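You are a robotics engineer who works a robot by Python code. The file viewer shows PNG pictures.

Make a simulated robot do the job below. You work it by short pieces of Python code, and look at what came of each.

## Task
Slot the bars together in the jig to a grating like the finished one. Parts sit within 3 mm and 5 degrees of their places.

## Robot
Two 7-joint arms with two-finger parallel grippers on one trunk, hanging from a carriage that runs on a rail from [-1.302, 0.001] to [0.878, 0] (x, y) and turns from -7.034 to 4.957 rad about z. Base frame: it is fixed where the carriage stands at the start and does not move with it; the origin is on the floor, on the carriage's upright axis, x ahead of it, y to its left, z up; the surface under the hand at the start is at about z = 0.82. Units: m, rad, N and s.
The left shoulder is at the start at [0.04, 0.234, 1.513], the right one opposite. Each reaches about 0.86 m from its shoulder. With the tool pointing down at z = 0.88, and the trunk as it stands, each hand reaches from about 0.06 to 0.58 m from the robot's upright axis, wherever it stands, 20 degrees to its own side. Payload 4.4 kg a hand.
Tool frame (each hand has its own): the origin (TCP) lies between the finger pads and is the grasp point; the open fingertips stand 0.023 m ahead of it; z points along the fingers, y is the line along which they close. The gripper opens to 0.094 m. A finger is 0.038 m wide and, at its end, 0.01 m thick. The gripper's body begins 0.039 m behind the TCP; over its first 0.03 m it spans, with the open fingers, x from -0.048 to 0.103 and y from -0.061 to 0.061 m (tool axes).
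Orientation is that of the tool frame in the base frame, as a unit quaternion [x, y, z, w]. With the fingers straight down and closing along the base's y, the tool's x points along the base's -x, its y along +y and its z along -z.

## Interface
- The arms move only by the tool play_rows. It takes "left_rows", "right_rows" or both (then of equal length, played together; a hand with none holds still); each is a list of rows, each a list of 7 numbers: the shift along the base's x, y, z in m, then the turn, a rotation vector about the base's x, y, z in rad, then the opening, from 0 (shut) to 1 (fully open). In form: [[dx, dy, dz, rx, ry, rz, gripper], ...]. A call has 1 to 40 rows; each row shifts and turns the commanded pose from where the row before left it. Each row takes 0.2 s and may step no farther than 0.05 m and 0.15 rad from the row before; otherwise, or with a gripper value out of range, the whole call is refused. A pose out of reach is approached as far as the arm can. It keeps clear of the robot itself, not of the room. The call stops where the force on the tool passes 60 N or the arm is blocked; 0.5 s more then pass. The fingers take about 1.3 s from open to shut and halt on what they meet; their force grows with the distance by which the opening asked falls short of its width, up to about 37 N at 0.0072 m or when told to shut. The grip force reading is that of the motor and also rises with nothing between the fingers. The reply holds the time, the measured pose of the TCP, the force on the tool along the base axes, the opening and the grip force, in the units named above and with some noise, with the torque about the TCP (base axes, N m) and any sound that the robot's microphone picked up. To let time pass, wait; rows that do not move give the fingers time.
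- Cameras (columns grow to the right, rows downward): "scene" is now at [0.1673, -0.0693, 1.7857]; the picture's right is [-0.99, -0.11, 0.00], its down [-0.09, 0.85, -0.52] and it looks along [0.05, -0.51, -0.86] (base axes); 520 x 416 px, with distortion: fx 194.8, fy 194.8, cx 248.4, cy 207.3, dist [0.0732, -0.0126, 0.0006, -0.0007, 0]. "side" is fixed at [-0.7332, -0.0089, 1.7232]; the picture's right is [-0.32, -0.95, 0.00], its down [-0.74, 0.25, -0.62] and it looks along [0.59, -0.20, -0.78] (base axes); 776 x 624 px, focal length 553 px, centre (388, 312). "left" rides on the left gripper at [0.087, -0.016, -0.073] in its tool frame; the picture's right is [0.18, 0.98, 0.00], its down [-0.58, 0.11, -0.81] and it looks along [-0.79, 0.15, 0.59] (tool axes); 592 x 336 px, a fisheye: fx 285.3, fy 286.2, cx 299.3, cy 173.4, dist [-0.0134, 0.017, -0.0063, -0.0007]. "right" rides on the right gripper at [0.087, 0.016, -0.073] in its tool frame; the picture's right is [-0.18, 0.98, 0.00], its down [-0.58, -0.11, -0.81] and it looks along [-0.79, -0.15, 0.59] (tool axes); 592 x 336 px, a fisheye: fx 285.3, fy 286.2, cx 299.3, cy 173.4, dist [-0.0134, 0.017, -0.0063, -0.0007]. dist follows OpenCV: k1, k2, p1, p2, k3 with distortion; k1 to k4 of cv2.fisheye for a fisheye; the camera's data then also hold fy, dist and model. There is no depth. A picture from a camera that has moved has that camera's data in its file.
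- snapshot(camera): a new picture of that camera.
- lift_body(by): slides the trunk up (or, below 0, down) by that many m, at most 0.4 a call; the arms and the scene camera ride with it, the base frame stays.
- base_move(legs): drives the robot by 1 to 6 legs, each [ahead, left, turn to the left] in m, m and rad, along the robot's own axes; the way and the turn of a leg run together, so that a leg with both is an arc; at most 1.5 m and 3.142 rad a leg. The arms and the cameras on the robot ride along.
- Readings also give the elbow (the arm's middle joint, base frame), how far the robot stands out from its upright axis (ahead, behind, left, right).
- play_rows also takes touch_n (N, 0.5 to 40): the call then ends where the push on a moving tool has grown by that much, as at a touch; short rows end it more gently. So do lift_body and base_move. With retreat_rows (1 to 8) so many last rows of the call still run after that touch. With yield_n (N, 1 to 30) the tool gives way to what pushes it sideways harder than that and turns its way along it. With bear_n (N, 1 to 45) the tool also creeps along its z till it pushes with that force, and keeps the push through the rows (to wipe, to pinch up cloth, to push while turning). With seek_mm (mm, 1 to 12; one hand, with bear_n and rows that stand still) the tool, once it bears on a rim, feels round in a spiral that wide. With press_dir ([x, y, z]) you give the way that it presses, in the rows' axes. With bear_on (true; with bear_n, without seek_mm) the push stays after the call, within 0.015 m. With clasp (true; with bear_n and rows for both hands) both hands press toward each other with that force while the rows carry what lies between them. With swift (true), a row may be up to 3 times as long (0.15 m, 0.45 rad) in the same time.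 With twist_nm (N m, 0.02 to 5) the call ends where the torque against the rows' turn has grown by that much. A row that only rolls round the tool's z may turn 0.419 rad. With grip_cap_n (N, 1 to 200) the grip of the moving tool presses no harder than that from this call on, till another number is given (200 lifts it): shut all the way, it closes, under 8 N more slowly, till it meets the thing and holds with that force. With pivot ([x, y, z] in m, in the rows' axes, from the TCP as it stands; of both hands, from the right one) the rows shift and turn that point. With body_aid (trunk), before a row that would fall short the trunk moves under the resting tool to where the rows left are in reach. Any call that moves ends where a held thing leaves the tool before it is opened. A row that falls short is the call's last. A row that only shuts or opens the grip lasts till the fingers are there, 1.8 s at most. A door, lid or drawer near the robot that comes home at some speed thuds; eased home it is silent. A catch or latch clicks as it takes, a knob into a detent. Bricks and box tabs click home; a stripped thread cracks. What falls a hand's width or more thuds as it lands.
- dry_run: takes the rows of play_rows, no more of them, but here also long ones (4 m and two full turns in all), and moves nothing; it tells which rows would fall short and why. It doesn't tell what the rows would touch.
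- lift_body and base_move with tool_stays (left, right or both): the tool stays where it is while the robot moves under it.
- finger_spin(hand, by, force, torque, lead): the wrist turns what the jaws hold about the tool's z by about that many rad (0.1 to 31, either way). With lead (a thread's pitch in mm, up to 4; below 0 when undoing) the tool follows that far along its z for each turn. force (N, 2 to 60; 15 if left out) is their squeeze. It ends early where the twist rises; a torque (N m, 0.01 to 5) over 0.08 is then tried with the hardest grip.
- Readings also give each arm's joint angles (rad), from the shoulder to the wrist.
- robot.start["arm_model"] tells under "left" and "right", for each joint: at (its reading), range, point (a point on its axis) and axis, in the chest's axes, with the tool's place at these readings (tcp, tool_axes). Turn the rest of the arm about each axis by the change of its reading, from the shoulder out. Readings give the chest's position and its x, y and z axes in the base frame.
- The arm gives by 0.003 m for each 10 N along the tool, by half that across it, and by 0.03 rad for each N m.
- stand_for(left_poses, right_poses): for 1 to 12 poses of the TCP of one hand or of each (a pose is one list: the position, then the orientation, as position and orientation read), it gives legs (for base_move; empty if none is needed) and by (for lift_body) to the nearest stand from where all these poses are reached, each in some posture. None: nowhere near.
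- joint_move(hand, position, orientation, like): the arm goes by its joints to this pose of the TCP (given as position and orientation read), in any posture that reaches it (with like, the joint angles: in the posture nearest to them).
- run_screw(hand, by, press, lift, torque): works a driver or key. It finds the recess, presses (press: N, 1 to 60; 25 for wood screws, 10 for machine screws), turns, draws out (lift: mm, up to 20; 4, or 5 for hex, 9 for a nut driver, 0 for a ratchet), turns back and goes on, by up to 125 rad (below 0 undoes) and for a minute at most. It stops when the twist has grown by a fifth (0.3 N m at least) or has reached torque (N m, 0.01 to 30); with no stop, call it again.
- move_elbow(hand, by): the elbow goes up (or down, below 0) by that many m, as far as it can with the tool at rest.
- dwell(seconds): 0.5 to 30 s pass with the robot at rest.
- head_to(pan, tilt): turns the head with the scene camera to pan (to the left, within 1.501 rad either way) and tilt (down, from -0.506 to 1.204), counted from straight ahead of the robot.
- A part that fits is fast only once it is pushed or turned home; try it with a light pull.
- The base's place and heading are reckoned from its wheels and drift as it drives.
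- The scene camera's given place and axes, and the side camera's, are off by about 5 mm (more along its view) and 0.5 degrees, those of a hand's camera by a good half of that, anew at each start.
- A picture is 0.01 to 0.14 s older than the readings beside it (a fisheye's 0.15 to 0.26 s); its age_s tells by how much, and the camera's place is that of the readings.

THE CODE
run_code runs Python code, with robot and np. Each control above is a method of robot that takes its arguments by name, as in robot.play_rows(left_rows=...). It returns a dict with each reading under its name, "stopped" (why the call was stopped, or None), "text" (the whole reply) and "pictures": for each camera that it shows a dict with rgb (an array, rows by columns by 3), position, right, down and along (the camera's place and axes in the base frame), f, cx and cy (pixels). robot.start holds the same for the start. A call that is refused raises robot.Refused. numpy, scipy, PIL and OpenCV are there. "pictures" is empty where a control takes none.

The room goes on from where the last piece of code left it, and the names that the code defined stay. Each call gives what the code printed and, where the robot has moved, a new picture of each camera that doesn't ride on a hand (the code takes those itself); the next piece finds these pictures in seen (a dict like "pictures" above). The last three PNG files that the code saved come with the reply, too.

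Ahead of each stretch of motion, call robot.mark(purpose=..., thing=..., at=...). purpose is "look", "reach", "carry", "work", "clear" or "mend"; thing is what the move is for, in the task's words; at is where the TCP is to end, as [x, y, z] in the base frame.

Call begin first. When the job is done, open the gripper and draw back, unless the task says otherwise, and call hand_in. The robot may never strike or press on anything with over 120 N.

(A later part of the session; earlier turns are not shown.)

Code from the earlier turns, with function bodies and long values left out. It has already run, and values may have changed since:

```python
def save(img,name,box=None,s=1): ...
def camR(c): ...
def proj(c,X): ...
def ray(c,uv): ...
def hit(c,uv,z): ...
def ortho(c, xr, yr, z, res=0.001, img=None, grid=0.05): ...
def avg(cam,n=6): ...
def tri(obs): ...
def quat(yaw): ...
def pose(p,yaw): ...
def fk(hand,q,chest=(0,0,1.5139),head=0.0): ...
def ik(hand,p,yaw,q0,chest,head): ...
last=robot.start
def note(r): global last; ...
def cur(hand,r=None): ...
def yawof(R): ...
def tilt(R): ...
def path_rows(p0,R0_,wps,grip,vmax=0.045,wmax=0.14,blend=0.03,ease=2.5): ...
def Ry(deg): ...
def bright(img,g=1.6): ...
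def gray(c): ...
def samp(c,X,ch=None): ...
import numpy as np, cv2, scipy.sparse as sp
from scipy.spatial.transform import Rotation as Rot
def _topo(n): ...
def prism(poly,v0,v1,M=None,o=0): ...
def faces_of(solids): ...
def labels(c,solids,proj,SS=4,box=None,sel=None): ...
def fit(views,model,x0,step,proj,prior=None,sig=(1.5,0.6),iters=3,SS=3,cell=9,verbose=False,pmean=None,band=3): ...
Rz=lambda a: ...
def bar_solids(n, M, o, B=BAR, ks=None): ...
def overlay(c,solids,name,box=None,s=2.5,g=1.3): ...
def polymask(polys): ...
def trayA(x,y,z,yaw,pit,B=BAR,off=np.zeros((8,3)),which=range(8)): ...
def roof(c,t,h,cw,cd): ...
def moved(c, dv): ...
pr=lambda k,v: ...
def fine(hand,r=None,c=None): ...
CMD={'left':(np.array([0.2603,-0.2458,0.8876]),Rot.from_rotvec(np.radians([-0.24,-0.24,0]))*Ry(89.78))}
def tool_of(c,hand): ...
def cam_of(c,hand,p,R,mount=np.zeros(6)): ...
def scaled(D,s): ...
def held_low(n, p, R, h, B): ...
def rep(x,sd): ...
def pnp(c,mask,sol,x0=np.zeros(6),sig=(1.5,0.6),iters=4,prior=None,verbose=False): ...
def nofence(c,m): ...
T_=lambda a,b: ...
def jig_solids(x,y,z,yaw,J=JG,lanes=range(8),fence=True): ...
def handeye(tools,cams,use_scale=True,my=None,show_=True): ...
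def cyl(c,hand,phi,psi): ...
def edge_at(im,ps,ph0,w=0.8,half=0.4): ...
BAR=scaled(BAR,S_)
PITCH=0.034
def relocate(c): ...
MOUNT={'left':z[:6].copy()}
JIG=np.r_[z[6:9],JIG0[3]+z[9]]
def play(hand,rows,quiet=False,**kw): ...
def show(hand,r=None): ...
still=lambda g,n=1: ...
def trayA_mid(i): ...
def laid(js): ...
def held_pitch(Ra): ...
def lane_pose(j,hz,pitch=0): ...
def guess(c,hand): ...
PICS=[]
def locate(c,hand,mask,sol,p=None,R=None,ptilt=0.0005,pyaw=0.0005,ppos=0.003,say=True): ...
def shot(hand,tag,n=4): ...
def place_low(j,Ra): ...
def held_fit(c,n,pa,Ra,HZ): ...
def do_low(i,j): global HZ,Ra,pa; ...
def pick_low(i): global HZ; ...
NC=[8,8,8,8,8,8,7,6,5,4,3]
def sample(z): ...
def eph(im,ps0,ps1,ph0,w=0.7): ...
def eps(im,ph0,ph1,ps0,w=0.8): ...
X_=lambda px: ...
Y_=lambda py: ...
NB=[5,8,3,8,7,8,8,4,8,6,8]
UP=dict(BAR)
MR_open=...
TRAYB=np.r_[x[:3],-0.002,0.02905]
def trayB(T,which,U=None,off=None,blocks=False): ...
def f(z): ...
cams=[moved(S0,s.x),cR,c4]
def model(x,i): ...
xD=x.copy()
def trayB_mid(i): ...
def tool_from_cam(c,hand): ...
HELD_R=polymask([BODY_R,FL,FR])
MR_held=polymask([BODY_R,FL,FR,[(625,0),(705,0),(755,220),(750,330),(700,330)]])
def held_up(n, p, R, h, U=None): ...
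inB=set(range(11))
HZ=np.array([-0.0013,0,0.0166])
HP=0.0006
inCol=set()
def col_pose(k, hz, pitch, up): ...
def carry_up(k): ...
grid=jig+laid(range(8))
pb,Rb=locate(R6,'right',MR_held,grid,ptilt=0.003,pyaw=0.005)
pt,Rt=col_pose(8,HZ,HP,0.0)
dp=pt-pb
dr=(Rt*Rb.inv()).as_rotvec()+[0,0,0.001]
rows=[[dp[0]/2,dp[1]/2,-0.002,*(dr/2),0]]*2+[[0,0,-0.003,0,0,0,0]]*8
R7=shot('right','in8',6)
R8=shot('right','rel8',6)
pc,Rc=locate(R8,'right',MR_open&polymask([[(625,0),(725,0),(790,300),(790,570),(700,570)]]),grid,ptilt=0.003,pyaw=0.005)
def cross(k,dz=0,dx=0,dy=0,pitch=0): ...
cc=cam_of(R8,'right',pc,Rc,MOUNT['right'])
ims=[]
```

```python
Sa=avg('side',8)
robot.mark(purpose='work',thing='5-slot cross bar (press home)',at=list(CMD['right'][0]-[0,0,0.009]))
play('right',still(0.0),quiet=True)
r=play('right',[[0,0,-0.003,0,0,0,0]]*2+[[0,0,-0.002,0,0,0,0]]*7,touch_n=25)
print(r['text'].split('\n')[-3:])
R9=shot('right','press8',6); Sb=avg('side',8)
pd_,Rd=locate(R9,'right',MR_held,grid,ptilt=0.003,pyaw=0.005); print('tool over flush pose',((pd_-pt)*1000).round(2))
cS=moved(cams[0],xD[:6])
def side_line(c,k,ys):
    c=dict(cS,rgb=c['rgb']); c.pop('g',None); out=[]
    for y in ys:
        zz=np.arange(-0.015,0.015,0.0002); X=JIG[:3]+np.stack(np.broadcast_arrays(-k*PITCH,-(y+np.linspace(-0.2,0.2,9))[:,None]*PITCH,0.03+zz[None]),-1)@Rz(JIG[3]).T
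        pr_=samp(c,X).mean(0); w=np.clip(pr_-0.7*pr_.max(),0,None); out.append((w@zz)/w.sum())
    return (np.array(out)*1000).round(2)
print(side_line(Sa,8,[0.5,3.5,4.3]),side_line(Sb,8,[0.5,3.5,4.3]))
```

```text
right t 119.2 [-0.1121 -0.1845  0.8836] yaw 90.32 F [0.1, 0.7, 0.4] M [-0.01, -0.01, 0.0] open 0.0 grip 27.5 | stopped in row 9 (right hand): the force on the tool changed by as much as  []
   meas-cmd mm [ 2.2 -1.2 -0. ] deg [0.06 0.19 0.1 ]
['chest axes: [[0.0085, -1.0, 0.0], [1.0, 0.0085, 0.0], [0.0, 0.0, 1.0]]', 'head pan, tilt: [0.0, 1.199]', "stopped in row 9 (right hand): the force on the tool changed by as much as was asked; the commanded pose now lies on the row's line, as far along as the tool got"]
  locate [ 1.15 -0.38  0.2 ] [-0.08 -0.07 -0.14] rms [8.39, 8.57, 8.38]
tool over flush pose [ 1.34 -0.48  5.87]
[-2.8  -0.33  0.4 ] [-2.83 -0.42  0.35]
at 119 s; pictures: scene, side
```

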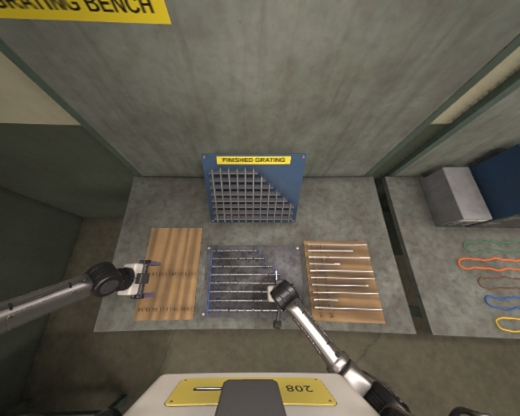

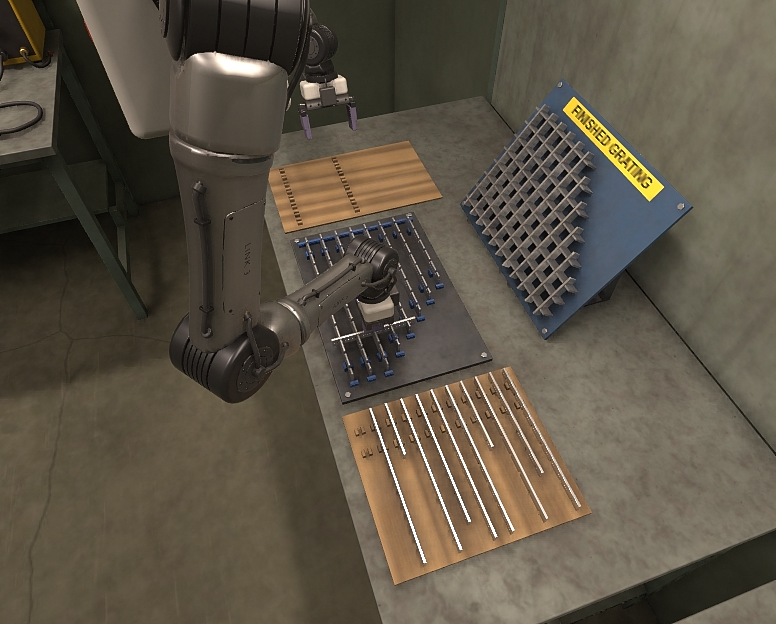

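```python
inCol.add(8); GZ=0.0168
def approach_up(i,g0=0.2):
    p,R=CMD['right']; g=trayB_mid(i)+[0,0,GZ]; Rg=Ry(180+np.degrees(TRAYB[3])); hov=g+[0,0,0.016]
    robot.mark(purpose='reach',thing='%d-slot cross bar'%NB[i],at=list(g))
    rows=path_rows(p,R,[(np.r_[p[:2],0.92],R),(np.r_[g[:2],0.92],Rg),(hov,Rg)],[g0,0.2,0.2,0.2],blend=0.02)
    t=robot.dry_run(right_rows=rows)['text']; assert t=='every row is in reach',t
    play('right',rows+still(0.2,2))
    return shot('right','pre%d'%i,5)
c=approach_up(1,0.0)
pb,Rb=locate(c,'right',MR_open,trayB(TRAYB,sorted(inB)),ptilt=0.003,pyaw=0.004)
TB=dict(x1=-0.0135,x2=-0.0535,l=0.012,w=0.006,h=0.008,gap=0.005)
def blocksB(which,B=None):
    B=TB if B is None else B; out=[]; M=Rz(TRAYB[3]); z0=-UP['H']
    for i in which:
        for xc in (B['x1'],B['x2']):
            for s in (1,-1):
                y=-i*TRAYB[4]+s*(B['gap']+B['w'])/2
                out.append(prism([(xc-B['l']/2,z0),(xc+B['l']/2,z0),(xc+B['l']/2,z0+B['h']),(xc-B['l']/2,z0+B['h'])],y-B['w']/2,y+B['w']/2,M,TRAYB[:3]))
    return out
cc=cam_of(c,'right',pb,Rb,MOUNT['right'])
overlay(cc,trayB(TRAYB,sorted(inB))+blocksB(range(11)),'a.png',(60,60,440,230),4,1.2)
```

```text
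right t 122.6 [-0.4052 -0.1294  0.8788] yaw 179.89 F [-0.2, -0.4, -0.1] M [0.0, -0.04, 0.0] open 0.0189 grip 0.1 |  []
   meas-cmd mm [-0.3 -0.6 -0.4] deg [-0.11  0.    0.  ]
  locate [ 0.14 -0.45  0.19] [ 0.12  0.1  -0.1 ] rms [8.78, 8.77, 8.79]
at 123 s; pictures: scene, side, a.png
```

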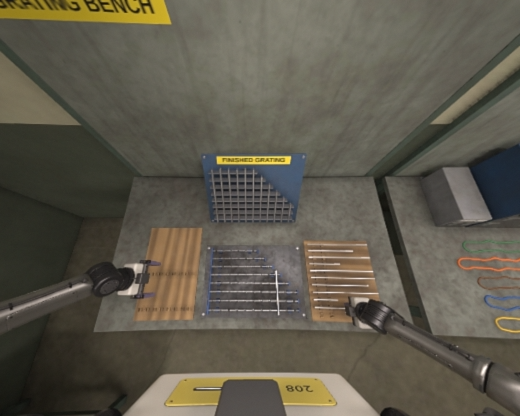

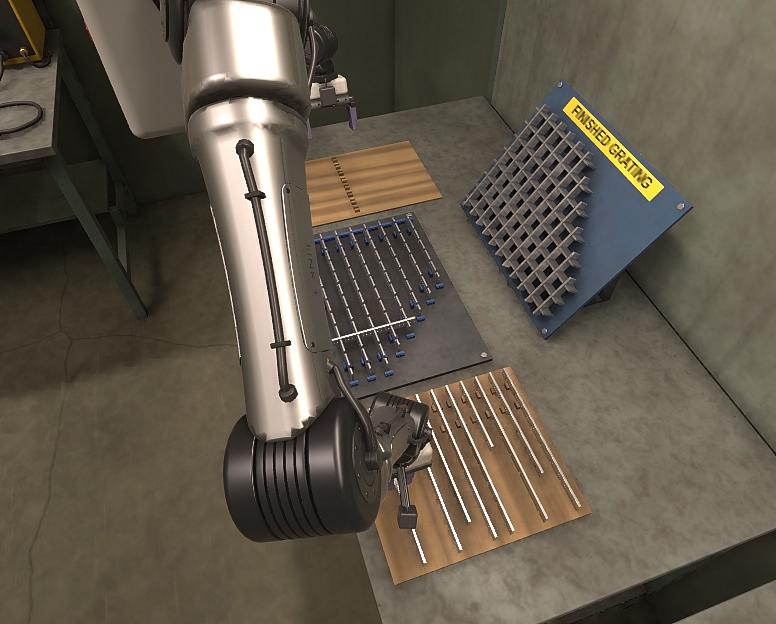

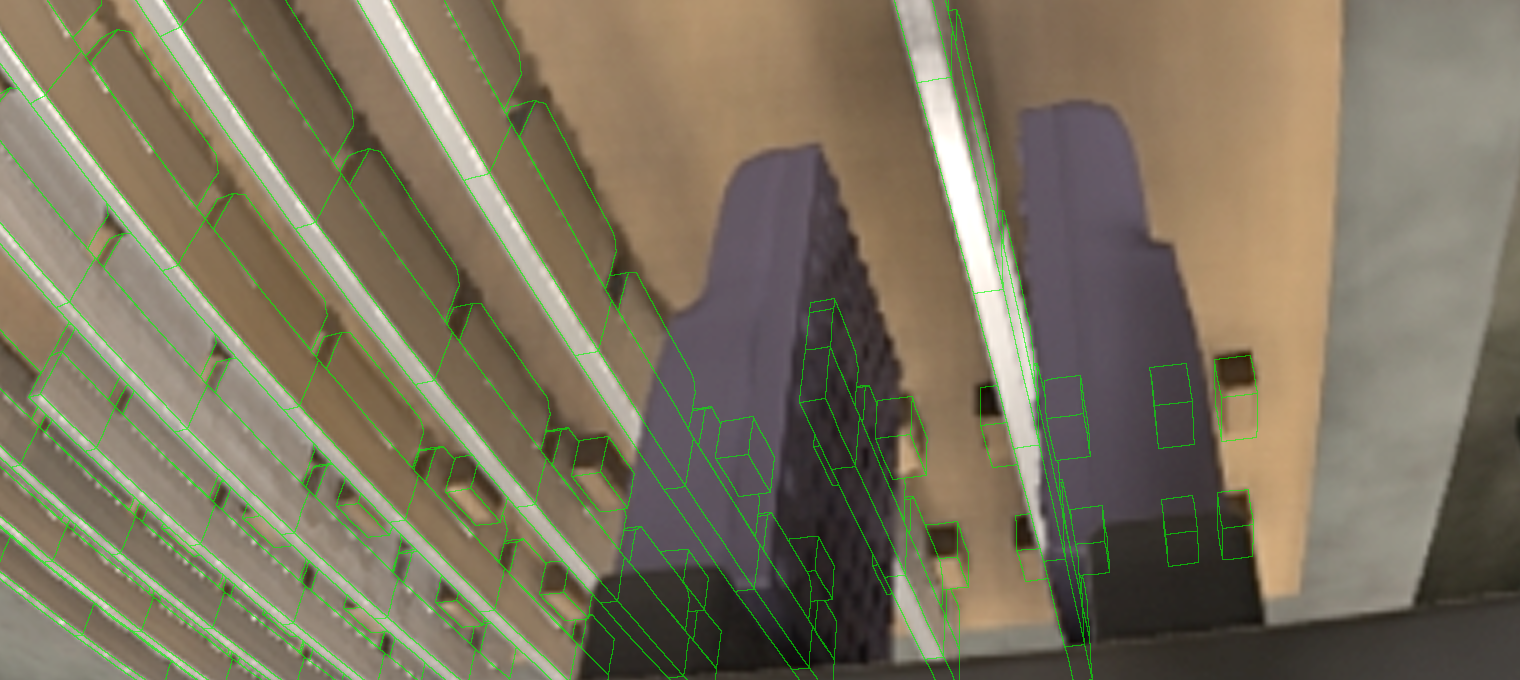

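```python
tk=list(TB); 
x,sd,out,rms=fit([(c,MR_open)],lambda z,i:(cc,trayB(TRAYB,sorted(inB))+blocksB(range(11),dict(zip(tk,z)))),[TB[k] for k in tk],np.full(6,0.0004),proj,prior=[0.001]*6,sig=(1.0,0.6),iters=4); pr(tk,x); TB.update(zip(tk,x))
def tray_scene(without=None): return trayB(TRAYB,sorted(inB-{without}))+blocksB(range(11))
def grid_scene(): return grid+[s for k in sorted(inCol) for s in cross(k)]
def grip_up(i,pb,Rb):
    global HZ,HP
    g=trayB_mid(i)+[0,0,GZ]; dp=g-pb; dr=(Ry(180+np.degrees(TRAYB[3]))*Rb.inv()).as_rotvec()*0.7
    assert np.abs(dp[:2]).max()<0.005 and np.abs(dr).max()<0.02,(dp,dr)
    play('right',[[*(dp*w),*(dr*w),0.2] for w in (0.4,0.4,0.2)]+still(0.2)+still(0.0))
    c=shot('right','pick%d'%i,5)
    pa,Ra=locate(c,'right',MR_held,tray_scene(i),ptilt=0.002,pyaw=0.003)
    HZ=Ra.inv().apply(trayB_mid(i)-pa); hp=(Ra.inv()*Ry(180+np.degrees(TRAYB[3]))).as_rotvec(); HP=hp[1]
    print('  held',(HZ*1000).round(2),np.degrees(hp).round(2)); inB.discard(i)
    assert 0.002<last['right_opening']<0.0045 and abs(HZ[0])<0.003 and 0.015<HZ[2]<0.0185
def insert_up(k,c):
    n=NC[k]; sol=grid_scene()
    pb,Rb=locate(c,'right',MR_held,sol,ptilt=0.003,pyaw=0.005)
    cc=cam_of(c,'right',pb,Rb,MOUNT['right'])
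    x,sd,out,rms=fit([(c,HELD_R)],lambda h,i:(cc,held_up(n,pb,Rb,[HZ[0],HZ[2],HP,h[0],h[1],0])),[0,0],np.array([0.0002,0.005]),proj,prior=[0.002,0.01],sig=(1.0,0.6),iters=5,SS=4)
    pt,Rt=col_pose(k,HZ,HP,0.0); dp=pt-pb; dr=(Rt*Rb.inv()).as_rotvec()
    print('  held side, yaw',(x*1000).round(2),'to go',(dp*1000).round(2),np.degrees(dr).round(2))
    assert np.abs(dp[:2]).max()<0.005 and np.abs(dr).max()<0.02 and abs(x[0])<0.0008
    dr*=0.8; m=int(np.ceil((-dp[2]-(0.0225-HZ[2])-0.004+0.005)/0.003))
    r=play('right',[[dp[0]/2,dp[1]/2,-0.002,*(dr/2),0]]*2+[[0,0,-0.003,0,0,0,0]]*m,touch_n=8)
    c=shot('right','in%d'%k,5)
    pc,Rc=locate(c,'right',MR_held,sol,ptilt=0.003,pyaw=0.005); off=pc-pt
    print('  over flush',(off*1000).round(2),'expected %.1f'%((0.0225-HZ[2])*1000),np.degrees((Rc*Rt.inv()).as_rotvec()).round(2))
    return off[2]<0.0225-HZ[2]+0.001
MR_rel=MR_open&polymask([[(625,0),(725,0),(790,300),(790,570),(700,570)]])
def release_up(k):
    robot.mark(purpose='clear',thing='%d-slot cross bar'%NC[k],at=list(CMD['right'][0]))
    play('right',still(0.2)+still(0.2,2))
    c=shot('right','rel%d'%k,5); pc,Rc=locate(c,'right',MR_rel,grid_scene(),ptilt=0.003,pyaw=0.005,say=False); cc=cam_of(c,'right',pc,Rc,MOUNT['right'])
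    res=[]
    for z0 in (0,0.005):
        x,sd,out,rms=fit([(c,MR_open&~MR_rel)],lambda z,i:(cc,cross(k,z[0])),[z0],np.array([0.001]),proj,prior=[0.01],sig=(1.5,0.6),iters=5,SS=4); res.append((rms[0],round(x[0]*1000,1)))
    print('  stands proud by (rms, mm)',res); inCol.add(k); return c
grip_up(1,pb,Rb); c=carry_up(5); ok=insert_up(5,c); print(ok)
if ok:
    c=release_up(5); save(bright(c['rgb'][:230],1.3),'a.png',(150,0,450,230),3.5)
```

```text
{'x1': -12.96, 'x2': -54.81, 'l': 12.18, 'w': 5.98, 'h': 7.73, 'gap': 5.3}
right t 124.4 [-0.4036 -0.129   0.8619] yaw 180.00 F [0.9, -0.4, 0.0] M [-0.01, 0.02, -0.04] open 0.0036 grip 37.0 |  []
   meas-cmd mm [ 1.3 -1.1 -0.8] deg [-0.11  0.07  0.  ]
  locate [-0.75 -0.11 -0.04] [ 0.16  0.1  -0.05] rms [8.12, 8.15]
  held [ 0.23 -0.16 16.25] [ 0.   -0.08  0.14]
right t 127.9 [-0.0111 -0.2378  0.9044] yaw 90.16 F [-0.8, -0.3, -1.7] M [0.03, 0.0, -0.02] open 0.0033 grip 37.4 |  []
   meas-cmd mm [ 1.6 -1.8 -1.2] deg [0.   0.41 0.27]
  locate [ 0.51 -0.63  1.34] [-0.06  0.07 -0.19] rms [7.67, 7.67]
  held side, yaw [-0.14  2.66] to go [ -0.61   2.08 -28.77] [-0.01 -0.33 -0.03]
right t 130.5 [-0.0131 -0.2347  0.8825] yaw 89.84 F [0.4, 0.7, 0.6] M [-0.04, 0.04, 0.08] open 0.0033 grip 37.1 | stopped in row 10 (right hand): the force on the tool changed by as much as []
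   meas-cmd mm [ 0.2 -0.8  0.1] deg [ 0.01  0.02 -0.03]
  locate [ 1.78 -1.17  1.22] [ 0.01 -0.1  -0.19] rms [8.37, 9.23, 8.35]
  over flush [0.15 0.22 6.3 ] expected 6.2 [-0.04 -0.27 -0.26]
True
right t 131.7 [-0.014  -0.2349  0.8825] yaw 89.84 F [-0.2, 0.1, -0.3] M [-0.03, -0.01, 0.01] open 0.0184 grip 0.0 |  []
   meas-cmd mm [-0.7 -1.   0.1] deg [ 0.01  0.02 -0.03]
  stands proud by (rms, mm) [(13.86, np.float64(-2.3)), (14.0, np.float64(-2.0))]
at 132 s; pictures: scene, side, a.png
```

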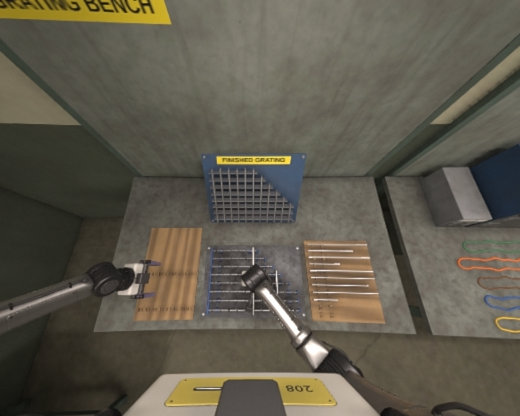

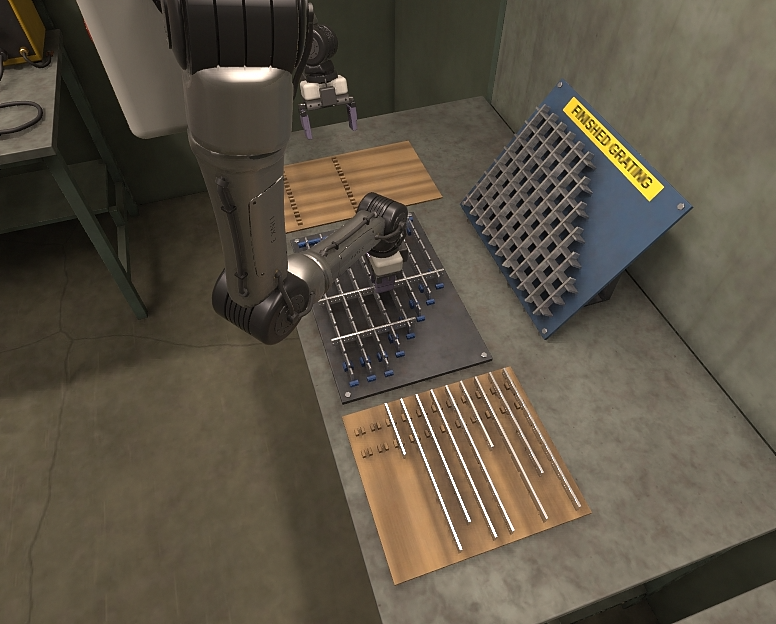

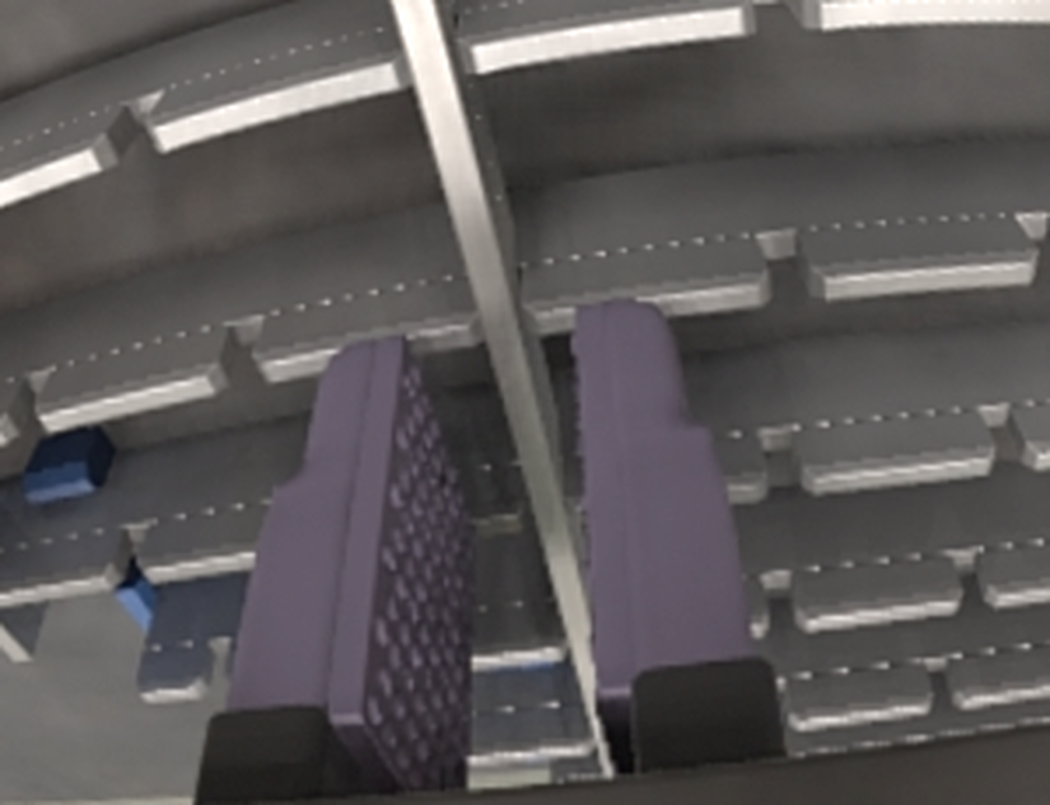

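```python
def do_up(i,k):
    assert NB[i]==NC[k] and k not in inCol and i in inB
    c=approach_up(i); pb,Rb=locate(c,'right',MR_open,tray_scene(),ptilt=0.002,pyaw=0.003)
    grip_up(i,pb,Rb); c=carry_up(k); ok=insert_up(k,c); print(ok)
    if ok:
        c=release_up(k); save(bright(c['rgb'][:230],1.3),'a.png',(150,0,450,230),2.5)
    return ok
do_up(2,10)
```

```text
right t 135.3 [-0.3204 -0.1589  0.8793] yaw 179.77 F [-0.1, -0.1, -0.1] M [0.04, -0.01, -0.03] open 0.0184 grip 0.1 |  []
   meas-cmd mm [-0.5 -1.   0.1] deg [-0.23  0.11 -0.11]
  locate [ 0.67 -0.92  0.92] [ 0.03  0.11 -0.03] rms [8.66, 8.66]
right t 136.9 [-0.3201 -0.159   0.8624] yaw -179.66 F [-0.2, 0.4, 0.4] M [-0.01, 0.0, 0.0] open 0.003 grip 37.3 |  []
   meas-cmd mm [ 0.1 -2.8  0.2] deg [-0.34  0.21  0.36]
  locate [ 0.2  -0.77  0.37] [ 0.11  0.2  -0.17] rms [8.68, 8.67]
  held [-0.07  0.55 17.09] [-0.14 -0.16  0.33]
right t 140.4 [-0.1816 -0.1518  0.9062] yaw 90.00 F [-0.2, 0.0, -1.0] M [0.0, 0.03, 0.0] open 0.003 grip 36.7 |  []
   meas-cmd mm [ 1.  -1.4 -0.3] deg [0.   0.16 0.11]
  locate [ 0.17 -0.08  1.01] [ 0.03 -0.04 -0.1 ] rms [8.3, 8.33]
  held side, yaw [-0.49 11.23] to go [  0.7    1.23 -29.3 ] [-0.11 -0.24  0.06]
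right t 143.1 [-0.1822 -0.1505  0.8839] yaw 90.16 F [0.3, 2.3, 1.0] M [0.08, 0.01, -0.01] open 0.003 grip 37.3 | stopped in row 11 (right hand): the force on the tool changed by as much as []
   meas-cmd mm [-0.3 -1.3  0. ] deg [ 0.01 -0.05  0.22]
  locate [ 0.7  -0.23 -0.2 ] [-0.15 -0.2   0.1 ] rms [7.68, 7.68]
  over flush [ 0.17 -0.09  5.25] expected 5.4 [-0.25 -0.35  0.2 ]
True
right t 144.2 [-0.182  -0.1514  0.882 ] yaw 90.16 F [-0.1, 0.1, 0.2] M [-0.05, 0.01, -0.01] open 0.0188 grip 0.2 |  []
   meas-cmd mm [-0.1 -2.2 -1.9] deg [ 0.01 -0.05  0.22]
  stands proud by (rms, mm) [(12.01, np.float64(2.4)), (11.98, np.float64(2.5))]
at 144 s; pictures: scene, side, a.png
```

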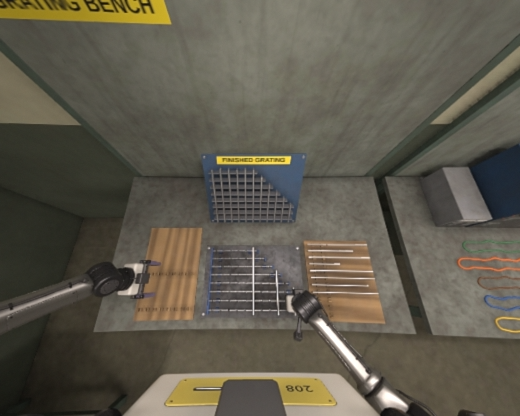

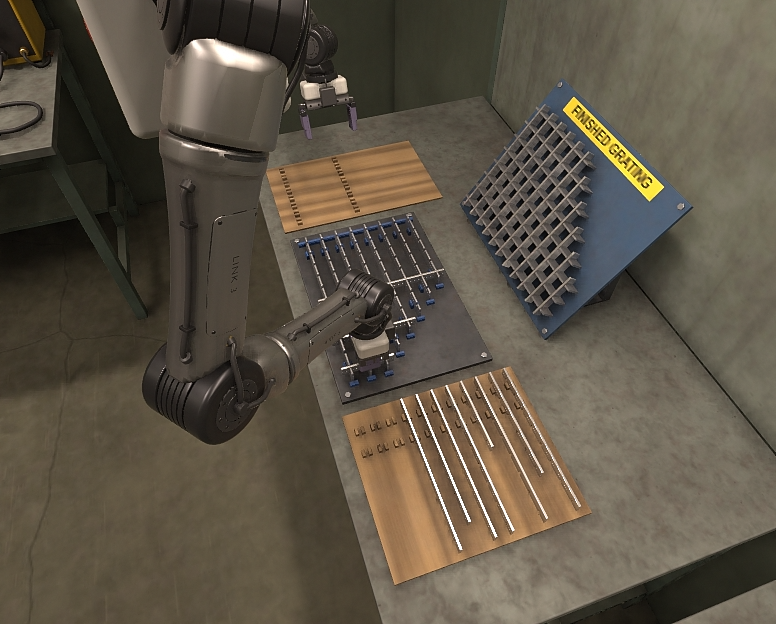

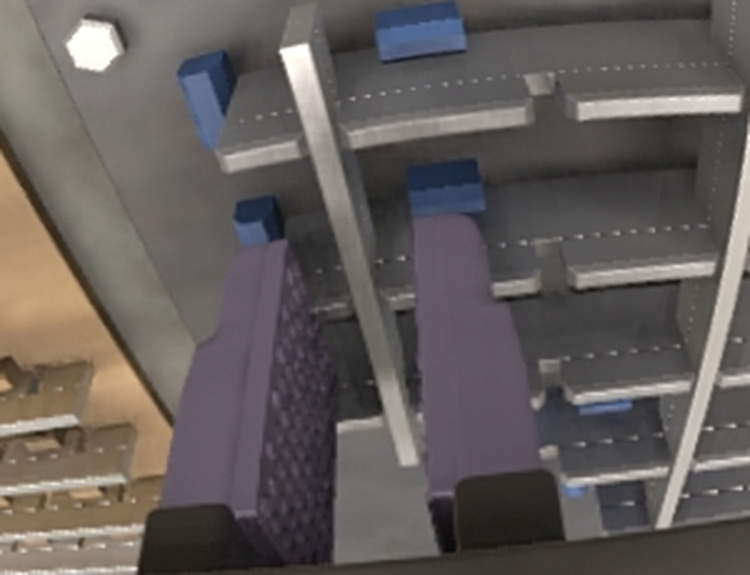

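```python
c=PICS[-1][1]; inCol.discard(10)
pc,Rc=locate(c,'right',MR_rel,grid_scene(),ptilt=0.003,pyaw=0.005); cc=cam_of(c,'right',pc,Rc,MOUNT['right']); inCol.add(10)
others=grid+cross(8)+cross(5)
for z0 in (0,0.003):
    x,sd,out,rms=fit([(c,MR_open&~MR_rel)],lambda z,i:(cc,cross(10,*z)),[z0,0,0,0],np.array([0.0005,0.0002,0.0003,0.005]),proj,prior=[0.01,0.001,0.001,0.02],sig=(1.5,0.6),iters=6,SS=4); print((x*1000).round(2),(sd*1000).round(2),rms)
overlay(cc,others+cross(10),'a.png',(220,0,450,220),5,1.3)
```

```text
locate [ 0.55 -1.03  0.32] [-0.04 -0.19  0.  ] rms [7.98, 7.97]
[-5.71 -1.47 -2.03 18.17] [0.39 0.09 0.23 4.16] [11.05]
[-1.94 -0.82 -0.77  7.17] [0.36 0.08 0.21 3.6 ] [11.25]
at 144 s; pictures: a.png
```

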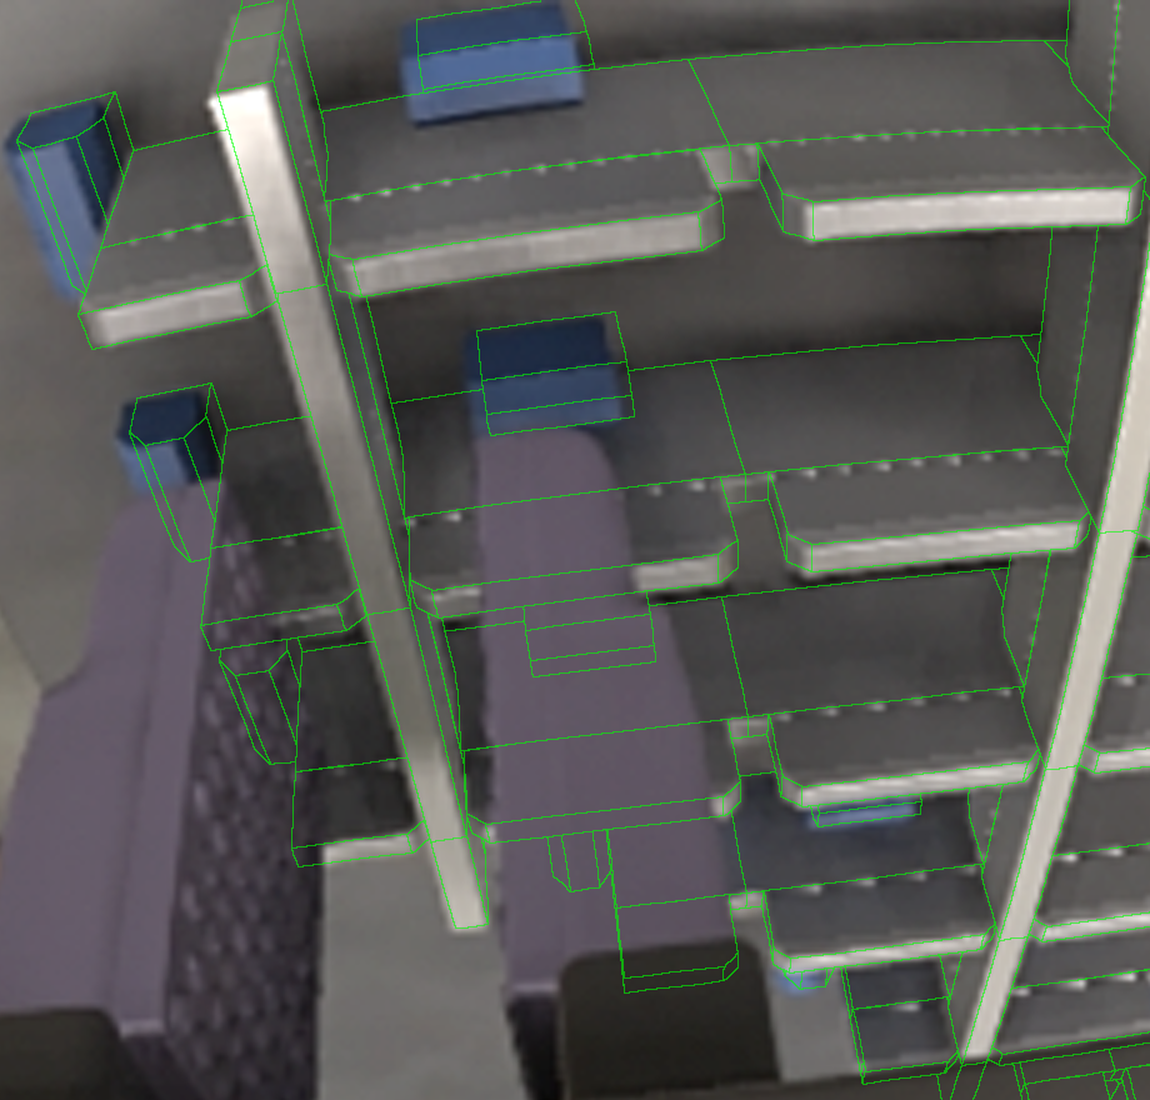

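```python
do_up(3,4)
```

```text
right t 147.7 [-0.4043 -0.19    0.8784] yaw 179.77 F [-0.1, 0.5, 0.8] M [-0.03, 0.02, -0.01] open 0.0188 grip 0.1 |  []
   meas-cmd mm [ 0.5 -3.2 -0.8] deg [-0.23 -0.11 -0.11]
  locate [ 0.3  -0.9   0.27] [ 0.11  0.06 -0.09] rms [7.93, 7.94]
right t 149.4 [-0.4034 -0.1873  0.862 ] yaw -179.89 F [1.4, 0.4, 0.1] M [0.01, 0.21, 0.03] open 0.0033 grip 37.0 |  []
   meas-cmd mm [ 1.5 -2.7 -1.5] deg [-0.33  0.02  0.15]
  locate [-1.06 -1.27  0.3 ] [ 0.12  0.08 -0.06] rms [7.93, 7.96]
  held [-0.44  0.51 16.65] [-0.07 -0.05  0.16]
right t 153.0 [ 0.021  -0.2374  0.905 ] yaw 90.16 F [0.4, -0.2, -2.3] M [-0.03, 0.0, 0.0] open 0.003 grip 37.0 |  []
   meas-cmd mm [-0.3 -2.  -1. ] deg [-0.21  0.16  0.27]
  locate [ 0.81 -1.27 -0.08] [ 0.01 -0.22 -0.13] rms [7.9, 10.23, 7.9]
  held side, yaw [-0.19  2.75] to go [  0.34   2.38 -27.3 ] [ 0.26  0.06 -0.12]
right t 155.6 [ 0.0218 -0.2347  0.8834] yaw 89.51 F [0.8, 0.0, -1.0] M [0.01, -0.03, 0.02] open 0.003 grip 37.1 | stopped in row 10 (right hand): the force on the tool changed by as much as []
   meas-cmd mm [ 0.2 -1.7 -0. ] deg [-0.09 -0.04 -0.28]
  locate [ 0.22 -1.33  0.71] [ 0.02 -0.24 -0.09] rms [8.37, 8.37]
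  over flush [-0.01 -0.11  6.33] expected 5.9 [ 0.3  -0.12 -0.29]
True
right t 156.8 [ 0.0218 -0.2347  0.8834] yaw 89.51 F [-0.3, -0.2, -0.2] M [0.04, 0.01, -0.02] open 0.0183 grip 0.0 |  []
   meas-cmd mm [ 0.2 -1.7 -0. ] deg [-0.09 -0.04 -0.28]
  stands proud by (rms, mm) [(14.17, np.float64(0.0)), (14.23, np.float64(0.1))]
at 157 s; pictures: scene, side, a.png
```

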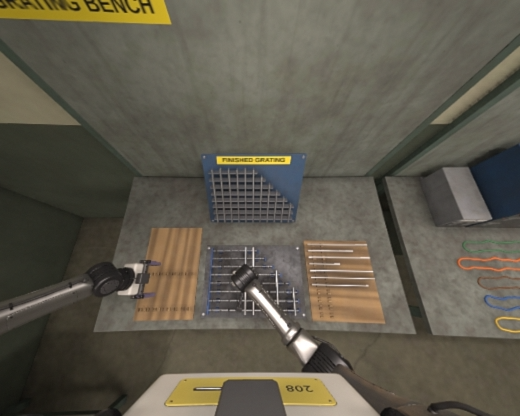

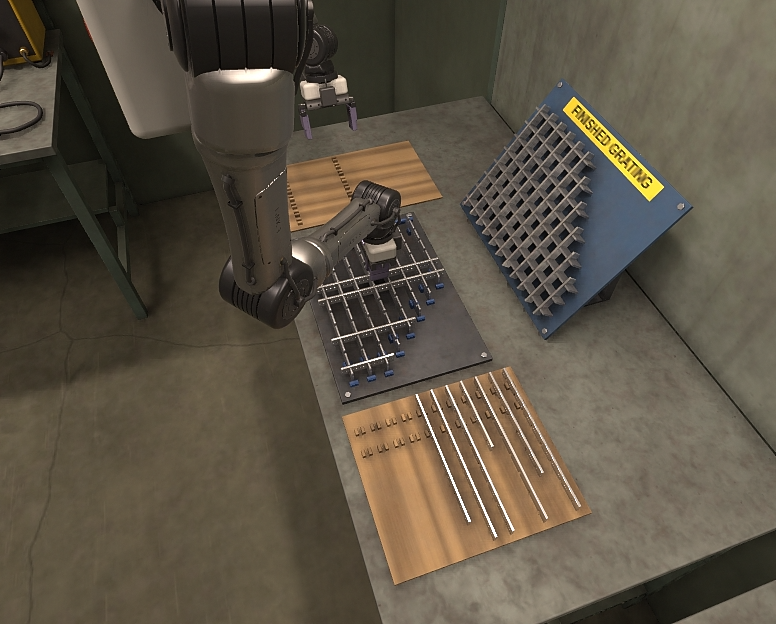

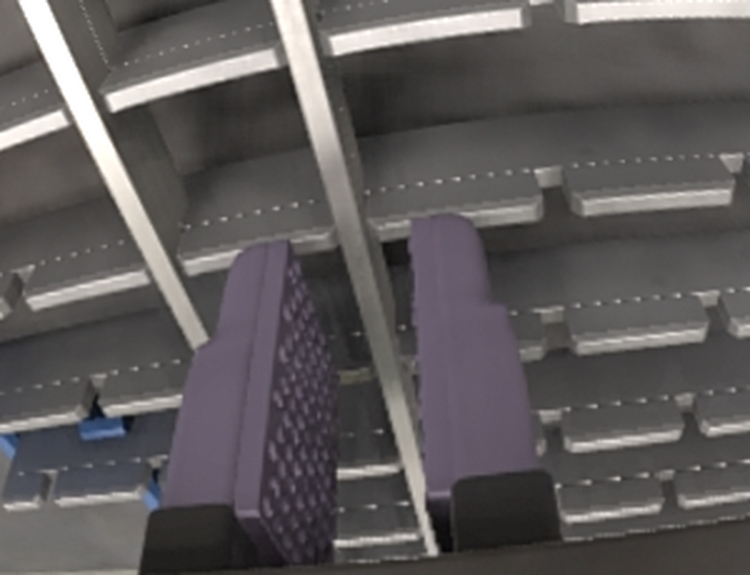

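```python
ROFF=np.array([-0.0008,0.002,0.0]); AOFF=np.array([-0.0003,0.0022,0])
def approach_up(i,g0=0.2):
    p,R=CMD['right']; g=trayB_mid(i)+[0,0,GZ]+AOFF; Rg=Ry(180+np.degrees(TRAYB[3])); hov=g+[0,0,0.016]
    robot.mark(purpose='reach',thing='%d-slot cross bar'%NB[i],at=list(g))
    rows=path_rows(p,R,[(np.r_[p[:2],0.92],R),(np.r_[g[:2],0.92],Rg),(hov,Rg)],0.2,blend=0.02)
    t=robot.dry_run(right_rows=rows)['text']; assert t=='every row is in reach',t
    play('right',rows+still(0.2,2))
    return shot('right','pre%d'%i,5)
do_up(4,6)
```

```text
right t 160.4 [-0.3885 -0.2174  0.8772] yaw 179.77 F [0.7, -0.4, 0.2] M [0.0, 0.04, 0.03] open 0.0183 grip 0.0 |  []
   meas-cmd mm [-0.5 -3.7 -2. ] deg [-0.34  0.   -0.11]
  locate [ 0.18 -1.57  1.12] [0.15 0.04 0.02] rms [7.92, 7.94]
right t 161.9 [-0.3883 -0.2153  0.8622] yaw -179.89 F [-0.4, -0.6, -1.3] M [0.05, 0.06, -0.04] open 0.0036 grip 36.9 |  []
   meas-cmd mm [-0.5 -2.8 -0.6] deg [-0.3  -0.16  0.12]
  locate [-0.43 -0.98  0.27] [-0.01  0.11 -0.09] rms [7.89, 7.88]
  held [-0.67 -0.72 16.51] [-0.11 -0.06  0.23]
right t 165.4 [-0.047  -0.2193  0.9049] yaw 90.00 F [0.4, 0.5, -1.4] M [0.02, -0.05, 0.0] open 0.0036 grip 36.9 |  []
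   meas-cmd mm [-0.5 -3.3 -1. ] deg [0.1  0.32 0.11]
  locate [ 1.38 -1.69  1.08] [ 0.04 -0.13 -0.  ] rms [8.45, 10.53, 8.53]
  held side, yaw [-0.29  4.14] to go [ -0.56   1.64 -28.64] [-0.05 -0.07 -0.1 ]
right t 168.0 [-0.0464 -0.2164  0.8829] yaw 90.00 F [0.5, 0.6, 0.9] M [0.0, -0.04, 0.02] open 0.0036 grip 37.1 | stopped in row 10 (right hand): the force on the tool changed by as much as []
   meas-cmd mm [ 0.7 -2.   0.1] deg [0.05 0.3  0.19]
  locate [ 0.82 -1.58  0.74] [-0.01 -0.24 -0.01] rms [8.62, 10.26, 8.62]
  over flush [-0.14  0.29  5.95] expected 6.0 [-0.01 -0.11  0.07]
True
right t 169.2 [-0.047  -0.2155  0.8825] yaw 90.00 F [-0.8, 0.2, 0.5] M [-0.01, -0.01, 0.02] open 0.0195 grip 0.0 |  []
   meas-cmd mm [ 0.1 -1.1 -0.3] deg [0.05 0.3  0.19]
  stands proud by (rms, mm) [(11.95, np.float64(-0.7)), (11.91, np.float64(-0.6))]
at 169 s; pictures: scene, side, a.png
```

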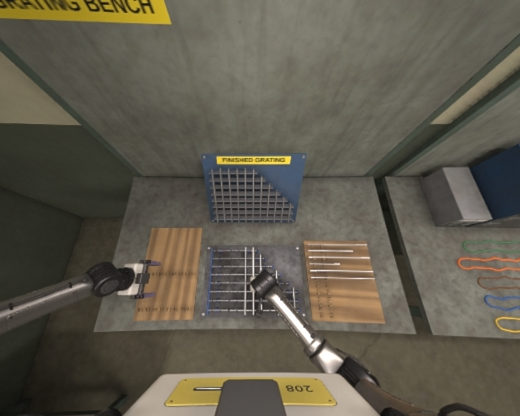

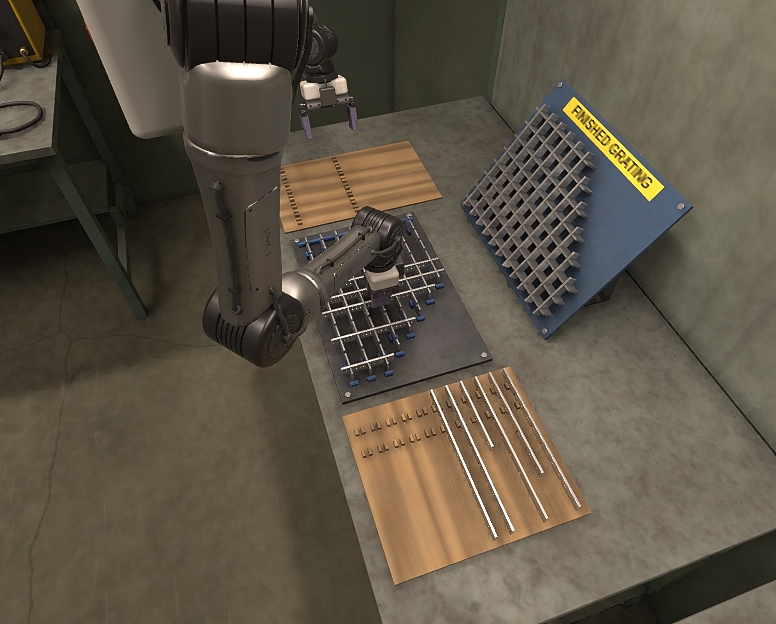

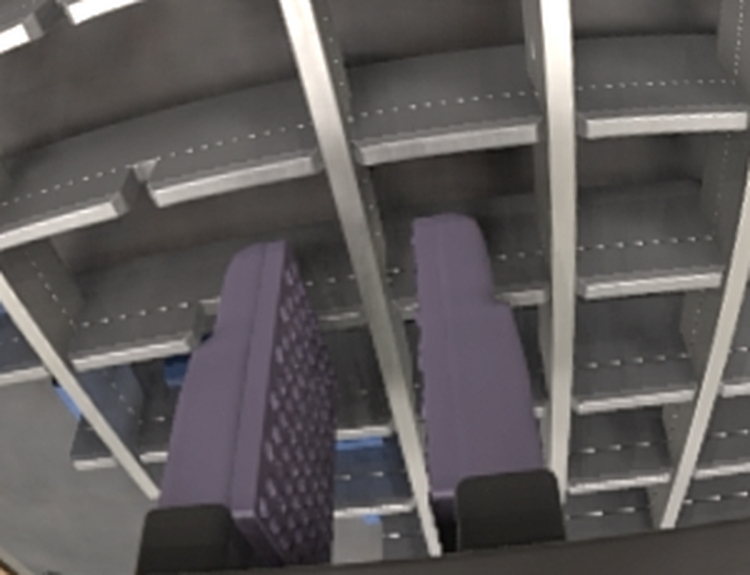

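```python
CMD['right']=(CMD['right'][0]+[0,-0.002,0],CMD['right'][1]); ROFF=np.array([-0.0008,0.0012,0.0]); AOFF=np.array([-0.0003,0.0018,0])
do_up(5,3)
```

```text
right t 172.7 [-0.4043 -0.2444  0.8778] yaw 179.77 F [0.7, 0.0, 0.0] M [0.03, 0.04, -0.01] open 0.0195 grip 0.0 |  []
   meas-cmd mm [ 0.7 -1.3 -1.4] deg [ 0.    0.   -0.11]
  locate [ 0.27 -0.54  1.59] [0.19 0.06 0.  ] rms [7.78, 7.78]
right t 174.3 [-0.4045 -0.2445  0.8611] yaw 179.89 F [0.3, 0.4, -0.3] M [0.02, 0.05, 0.02] open 0.0034 grip 37.5 |  []
   meas-cmd mm [ 0.6 -0.6 -0.7] deg [-0.43  0.04 -0.03]
  locate [ 0.14 -0.58  0.88] [ 0.23  0.18 -0.06] rms [7.99, 7.98]
  held [ 0.    0.13 16.45] [-0.35 -0.17 -0.18]
right t 177.9 [ 0.0554 -0.2363  0.9047] yaw 89.84 F [-0.3, 0.3, -1.6] M [0.02, 0.01, -0.01] open 0.0034 grip 37.2 |  []
   meas-cmd mm [-0.1 -1.6 -1.1] deg [ 0.16  0.16 -0.05]
  locate [ 0.86 -0.61  1.75] [ 0.17 -0.25 -0.11] rms [8.24, 8.24]
  held side, yaw [-0.32  3.81] to go [ -0.58   0.42 -29.39] [-0.23  0.09  0.01]
right t 180.6 [ 0.0549 -0.2356  0.8841] yaw 89.84 F [-0.4, 1.0, -0.4] M [-0.01, -0.02, 0.05] open 0.0034 grip 37.1 | stopped in row 11 (right hand): the force on the tool changed by as much as []
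   meas-cmd mm [ 0.  -1.3 -0. ] deg [ 0.09  0.01 -0.06]
  locate [ 1.39 -1.3  -0.01] [ 0.15 -0.21 -0.07] rms [8.81, 12.22, 8.78]
  over flush [ 0.02 -0.2   6.15] expected 6.0 [ 0.12 -0.11 -0.01]
True
right t 181.8 [ 0.0548 -0.2355  0.8839] yaw 89.84 F [1.1, -0.4, 0.1] M [0.02, 0.01, 0.01] open 0.0182 grip 0.0 |  []
   meas-cmd mm [-0.1 -1.2 -0.2] deg [ 0.09  0.01 -0.06]
  stands proud by (rms, mm) [(13.62, np.float64(-0.3)), (13.59, np.float64(-0.2))]
at 182 s; pictures: scene, side, a.png
```

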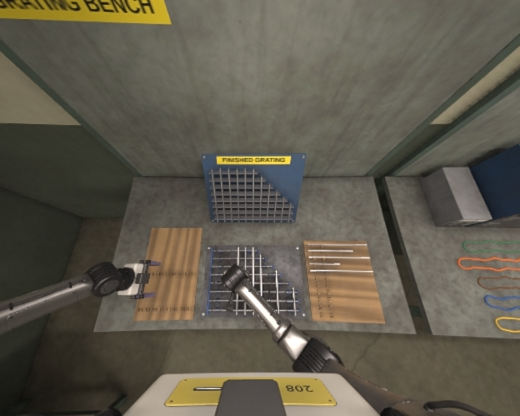

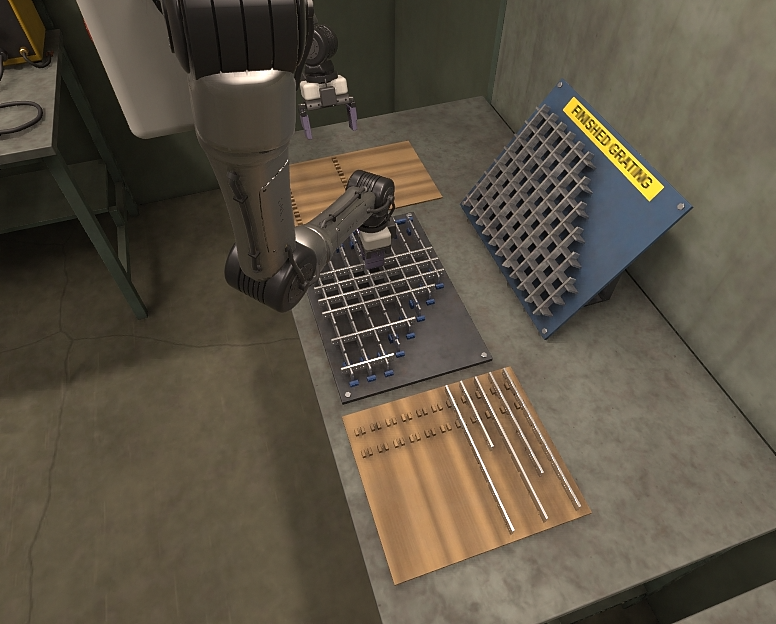

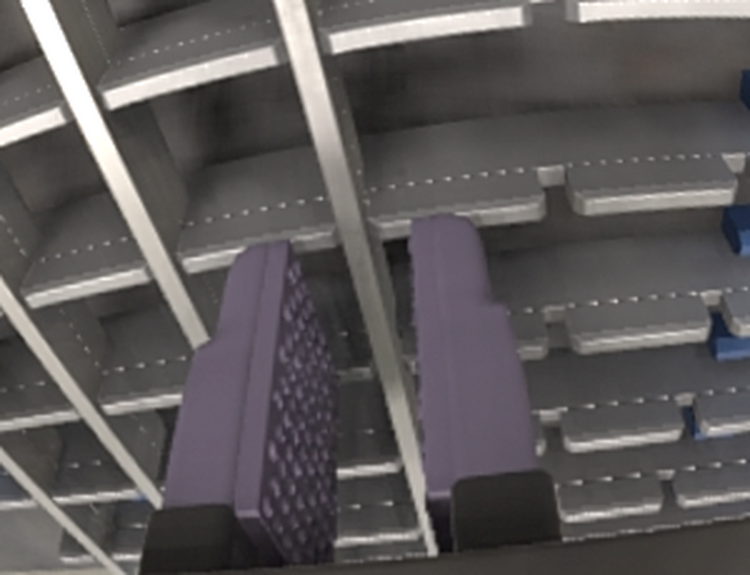

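```python
t=robot.dry_run(right_rows=[[0,0,0.05,0,0,0,0.2]]+[[0.034,0,0,0,0,0,0.2]]*3+[[0,0,-0.027,0,0,0,0.2]]*2)['text']; print(t)
do_up(6,2)
```

```text
every row is in reach
right t 185.3 [-0.4034 -0.2715  0.8775] yaw 180.00 F [-0.5, -0.5, 0.6] M [-0.03, 0.02, 0.0] open 0.0182 grip 0.1 |  []
   meas-cmd mm [ 1.7  0.7 -1.7] deg [-0.11  0.23  0.11]
  locate [-0.49 -0.72 -0.24] [ 0.15  0.11 -0.07] rms [7.66, 7.64]
right t 187.1 [-0.4055 -0.2736  0.8637] yaw -180.00 F [0.3, -0.4, 0.8] M [-0.02, 0.08, -0.02] open 0.0037 grip 37.1 |  []
   meas-cmd mm [-0.2  0.1 -0.1] deg [-0.3  -0.02  0.11]
  locate [ 0.06 -0.59  0.13] [-0.01  0.14 -0.03] rms [7.81, 7.79]
  held [-0.32 -0.05 17.46] [-0.08  0.12 -0.07]
right t 190.9 [ 0.0897 -0.2351  0.9065] yaw 90.00 F [-0.6, -0.2, -1.9] M [0.0, 0.02, 0.0] open 0.0033 grip 37.2 |  []
   meas-cmd mm [ 0.2 -0.7 -0.3] deg [ 0.12 -0.    0.11]
  locate [ 0.74 -0.24  0.1 ] [ 0.07 -0.36 -0.03] rms [8.06, 12.52, 8.07]
  held side, yaw [-0.24  2.02] to go [ -0.06  -0.83 -28.08] [-0.29  0.41 -0.1 ]
right t 193.5 [ 0.0902 -0.2358  0.8828] yaw 89.84 F [-0.3, 0.7, 1.0] M [0.04, -0.03, 0.02] open 0.0033 grip 36.9 | stopped in row 11 (right hand): the force on the tool changed by as much as []
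   meas-cmd mm [ 0.8 -0.6  0.1] deg [ 0.12 -0.09  0.03]
  locate [ 0.42 -0.61  0.86] [ 0.21 -0.37  0.04] rms [8.8, 8.82]
  over flush [ 0.15 -0.25  5.19] expected 5.0 [0.09 0.01 0.07]
True
right t 194.7 [ 0.0901 -0.2358  0.8829] yaw 89.84 F [-0.4, -0.6, 1.0] M [-0.01, -0.01, -0.01] open 0.0183 grip 0.0 |  []
   meas-cmd mm [ 0.7 -0.6  0.2] deg [ 0.12 -0.09  0.03]
  stands proud by (rms, mm) [(13.4, np.float64(-0.9)), (13.43, np.float64(-0.8))]
at 195 s; pictures: scene, side, a.png
```

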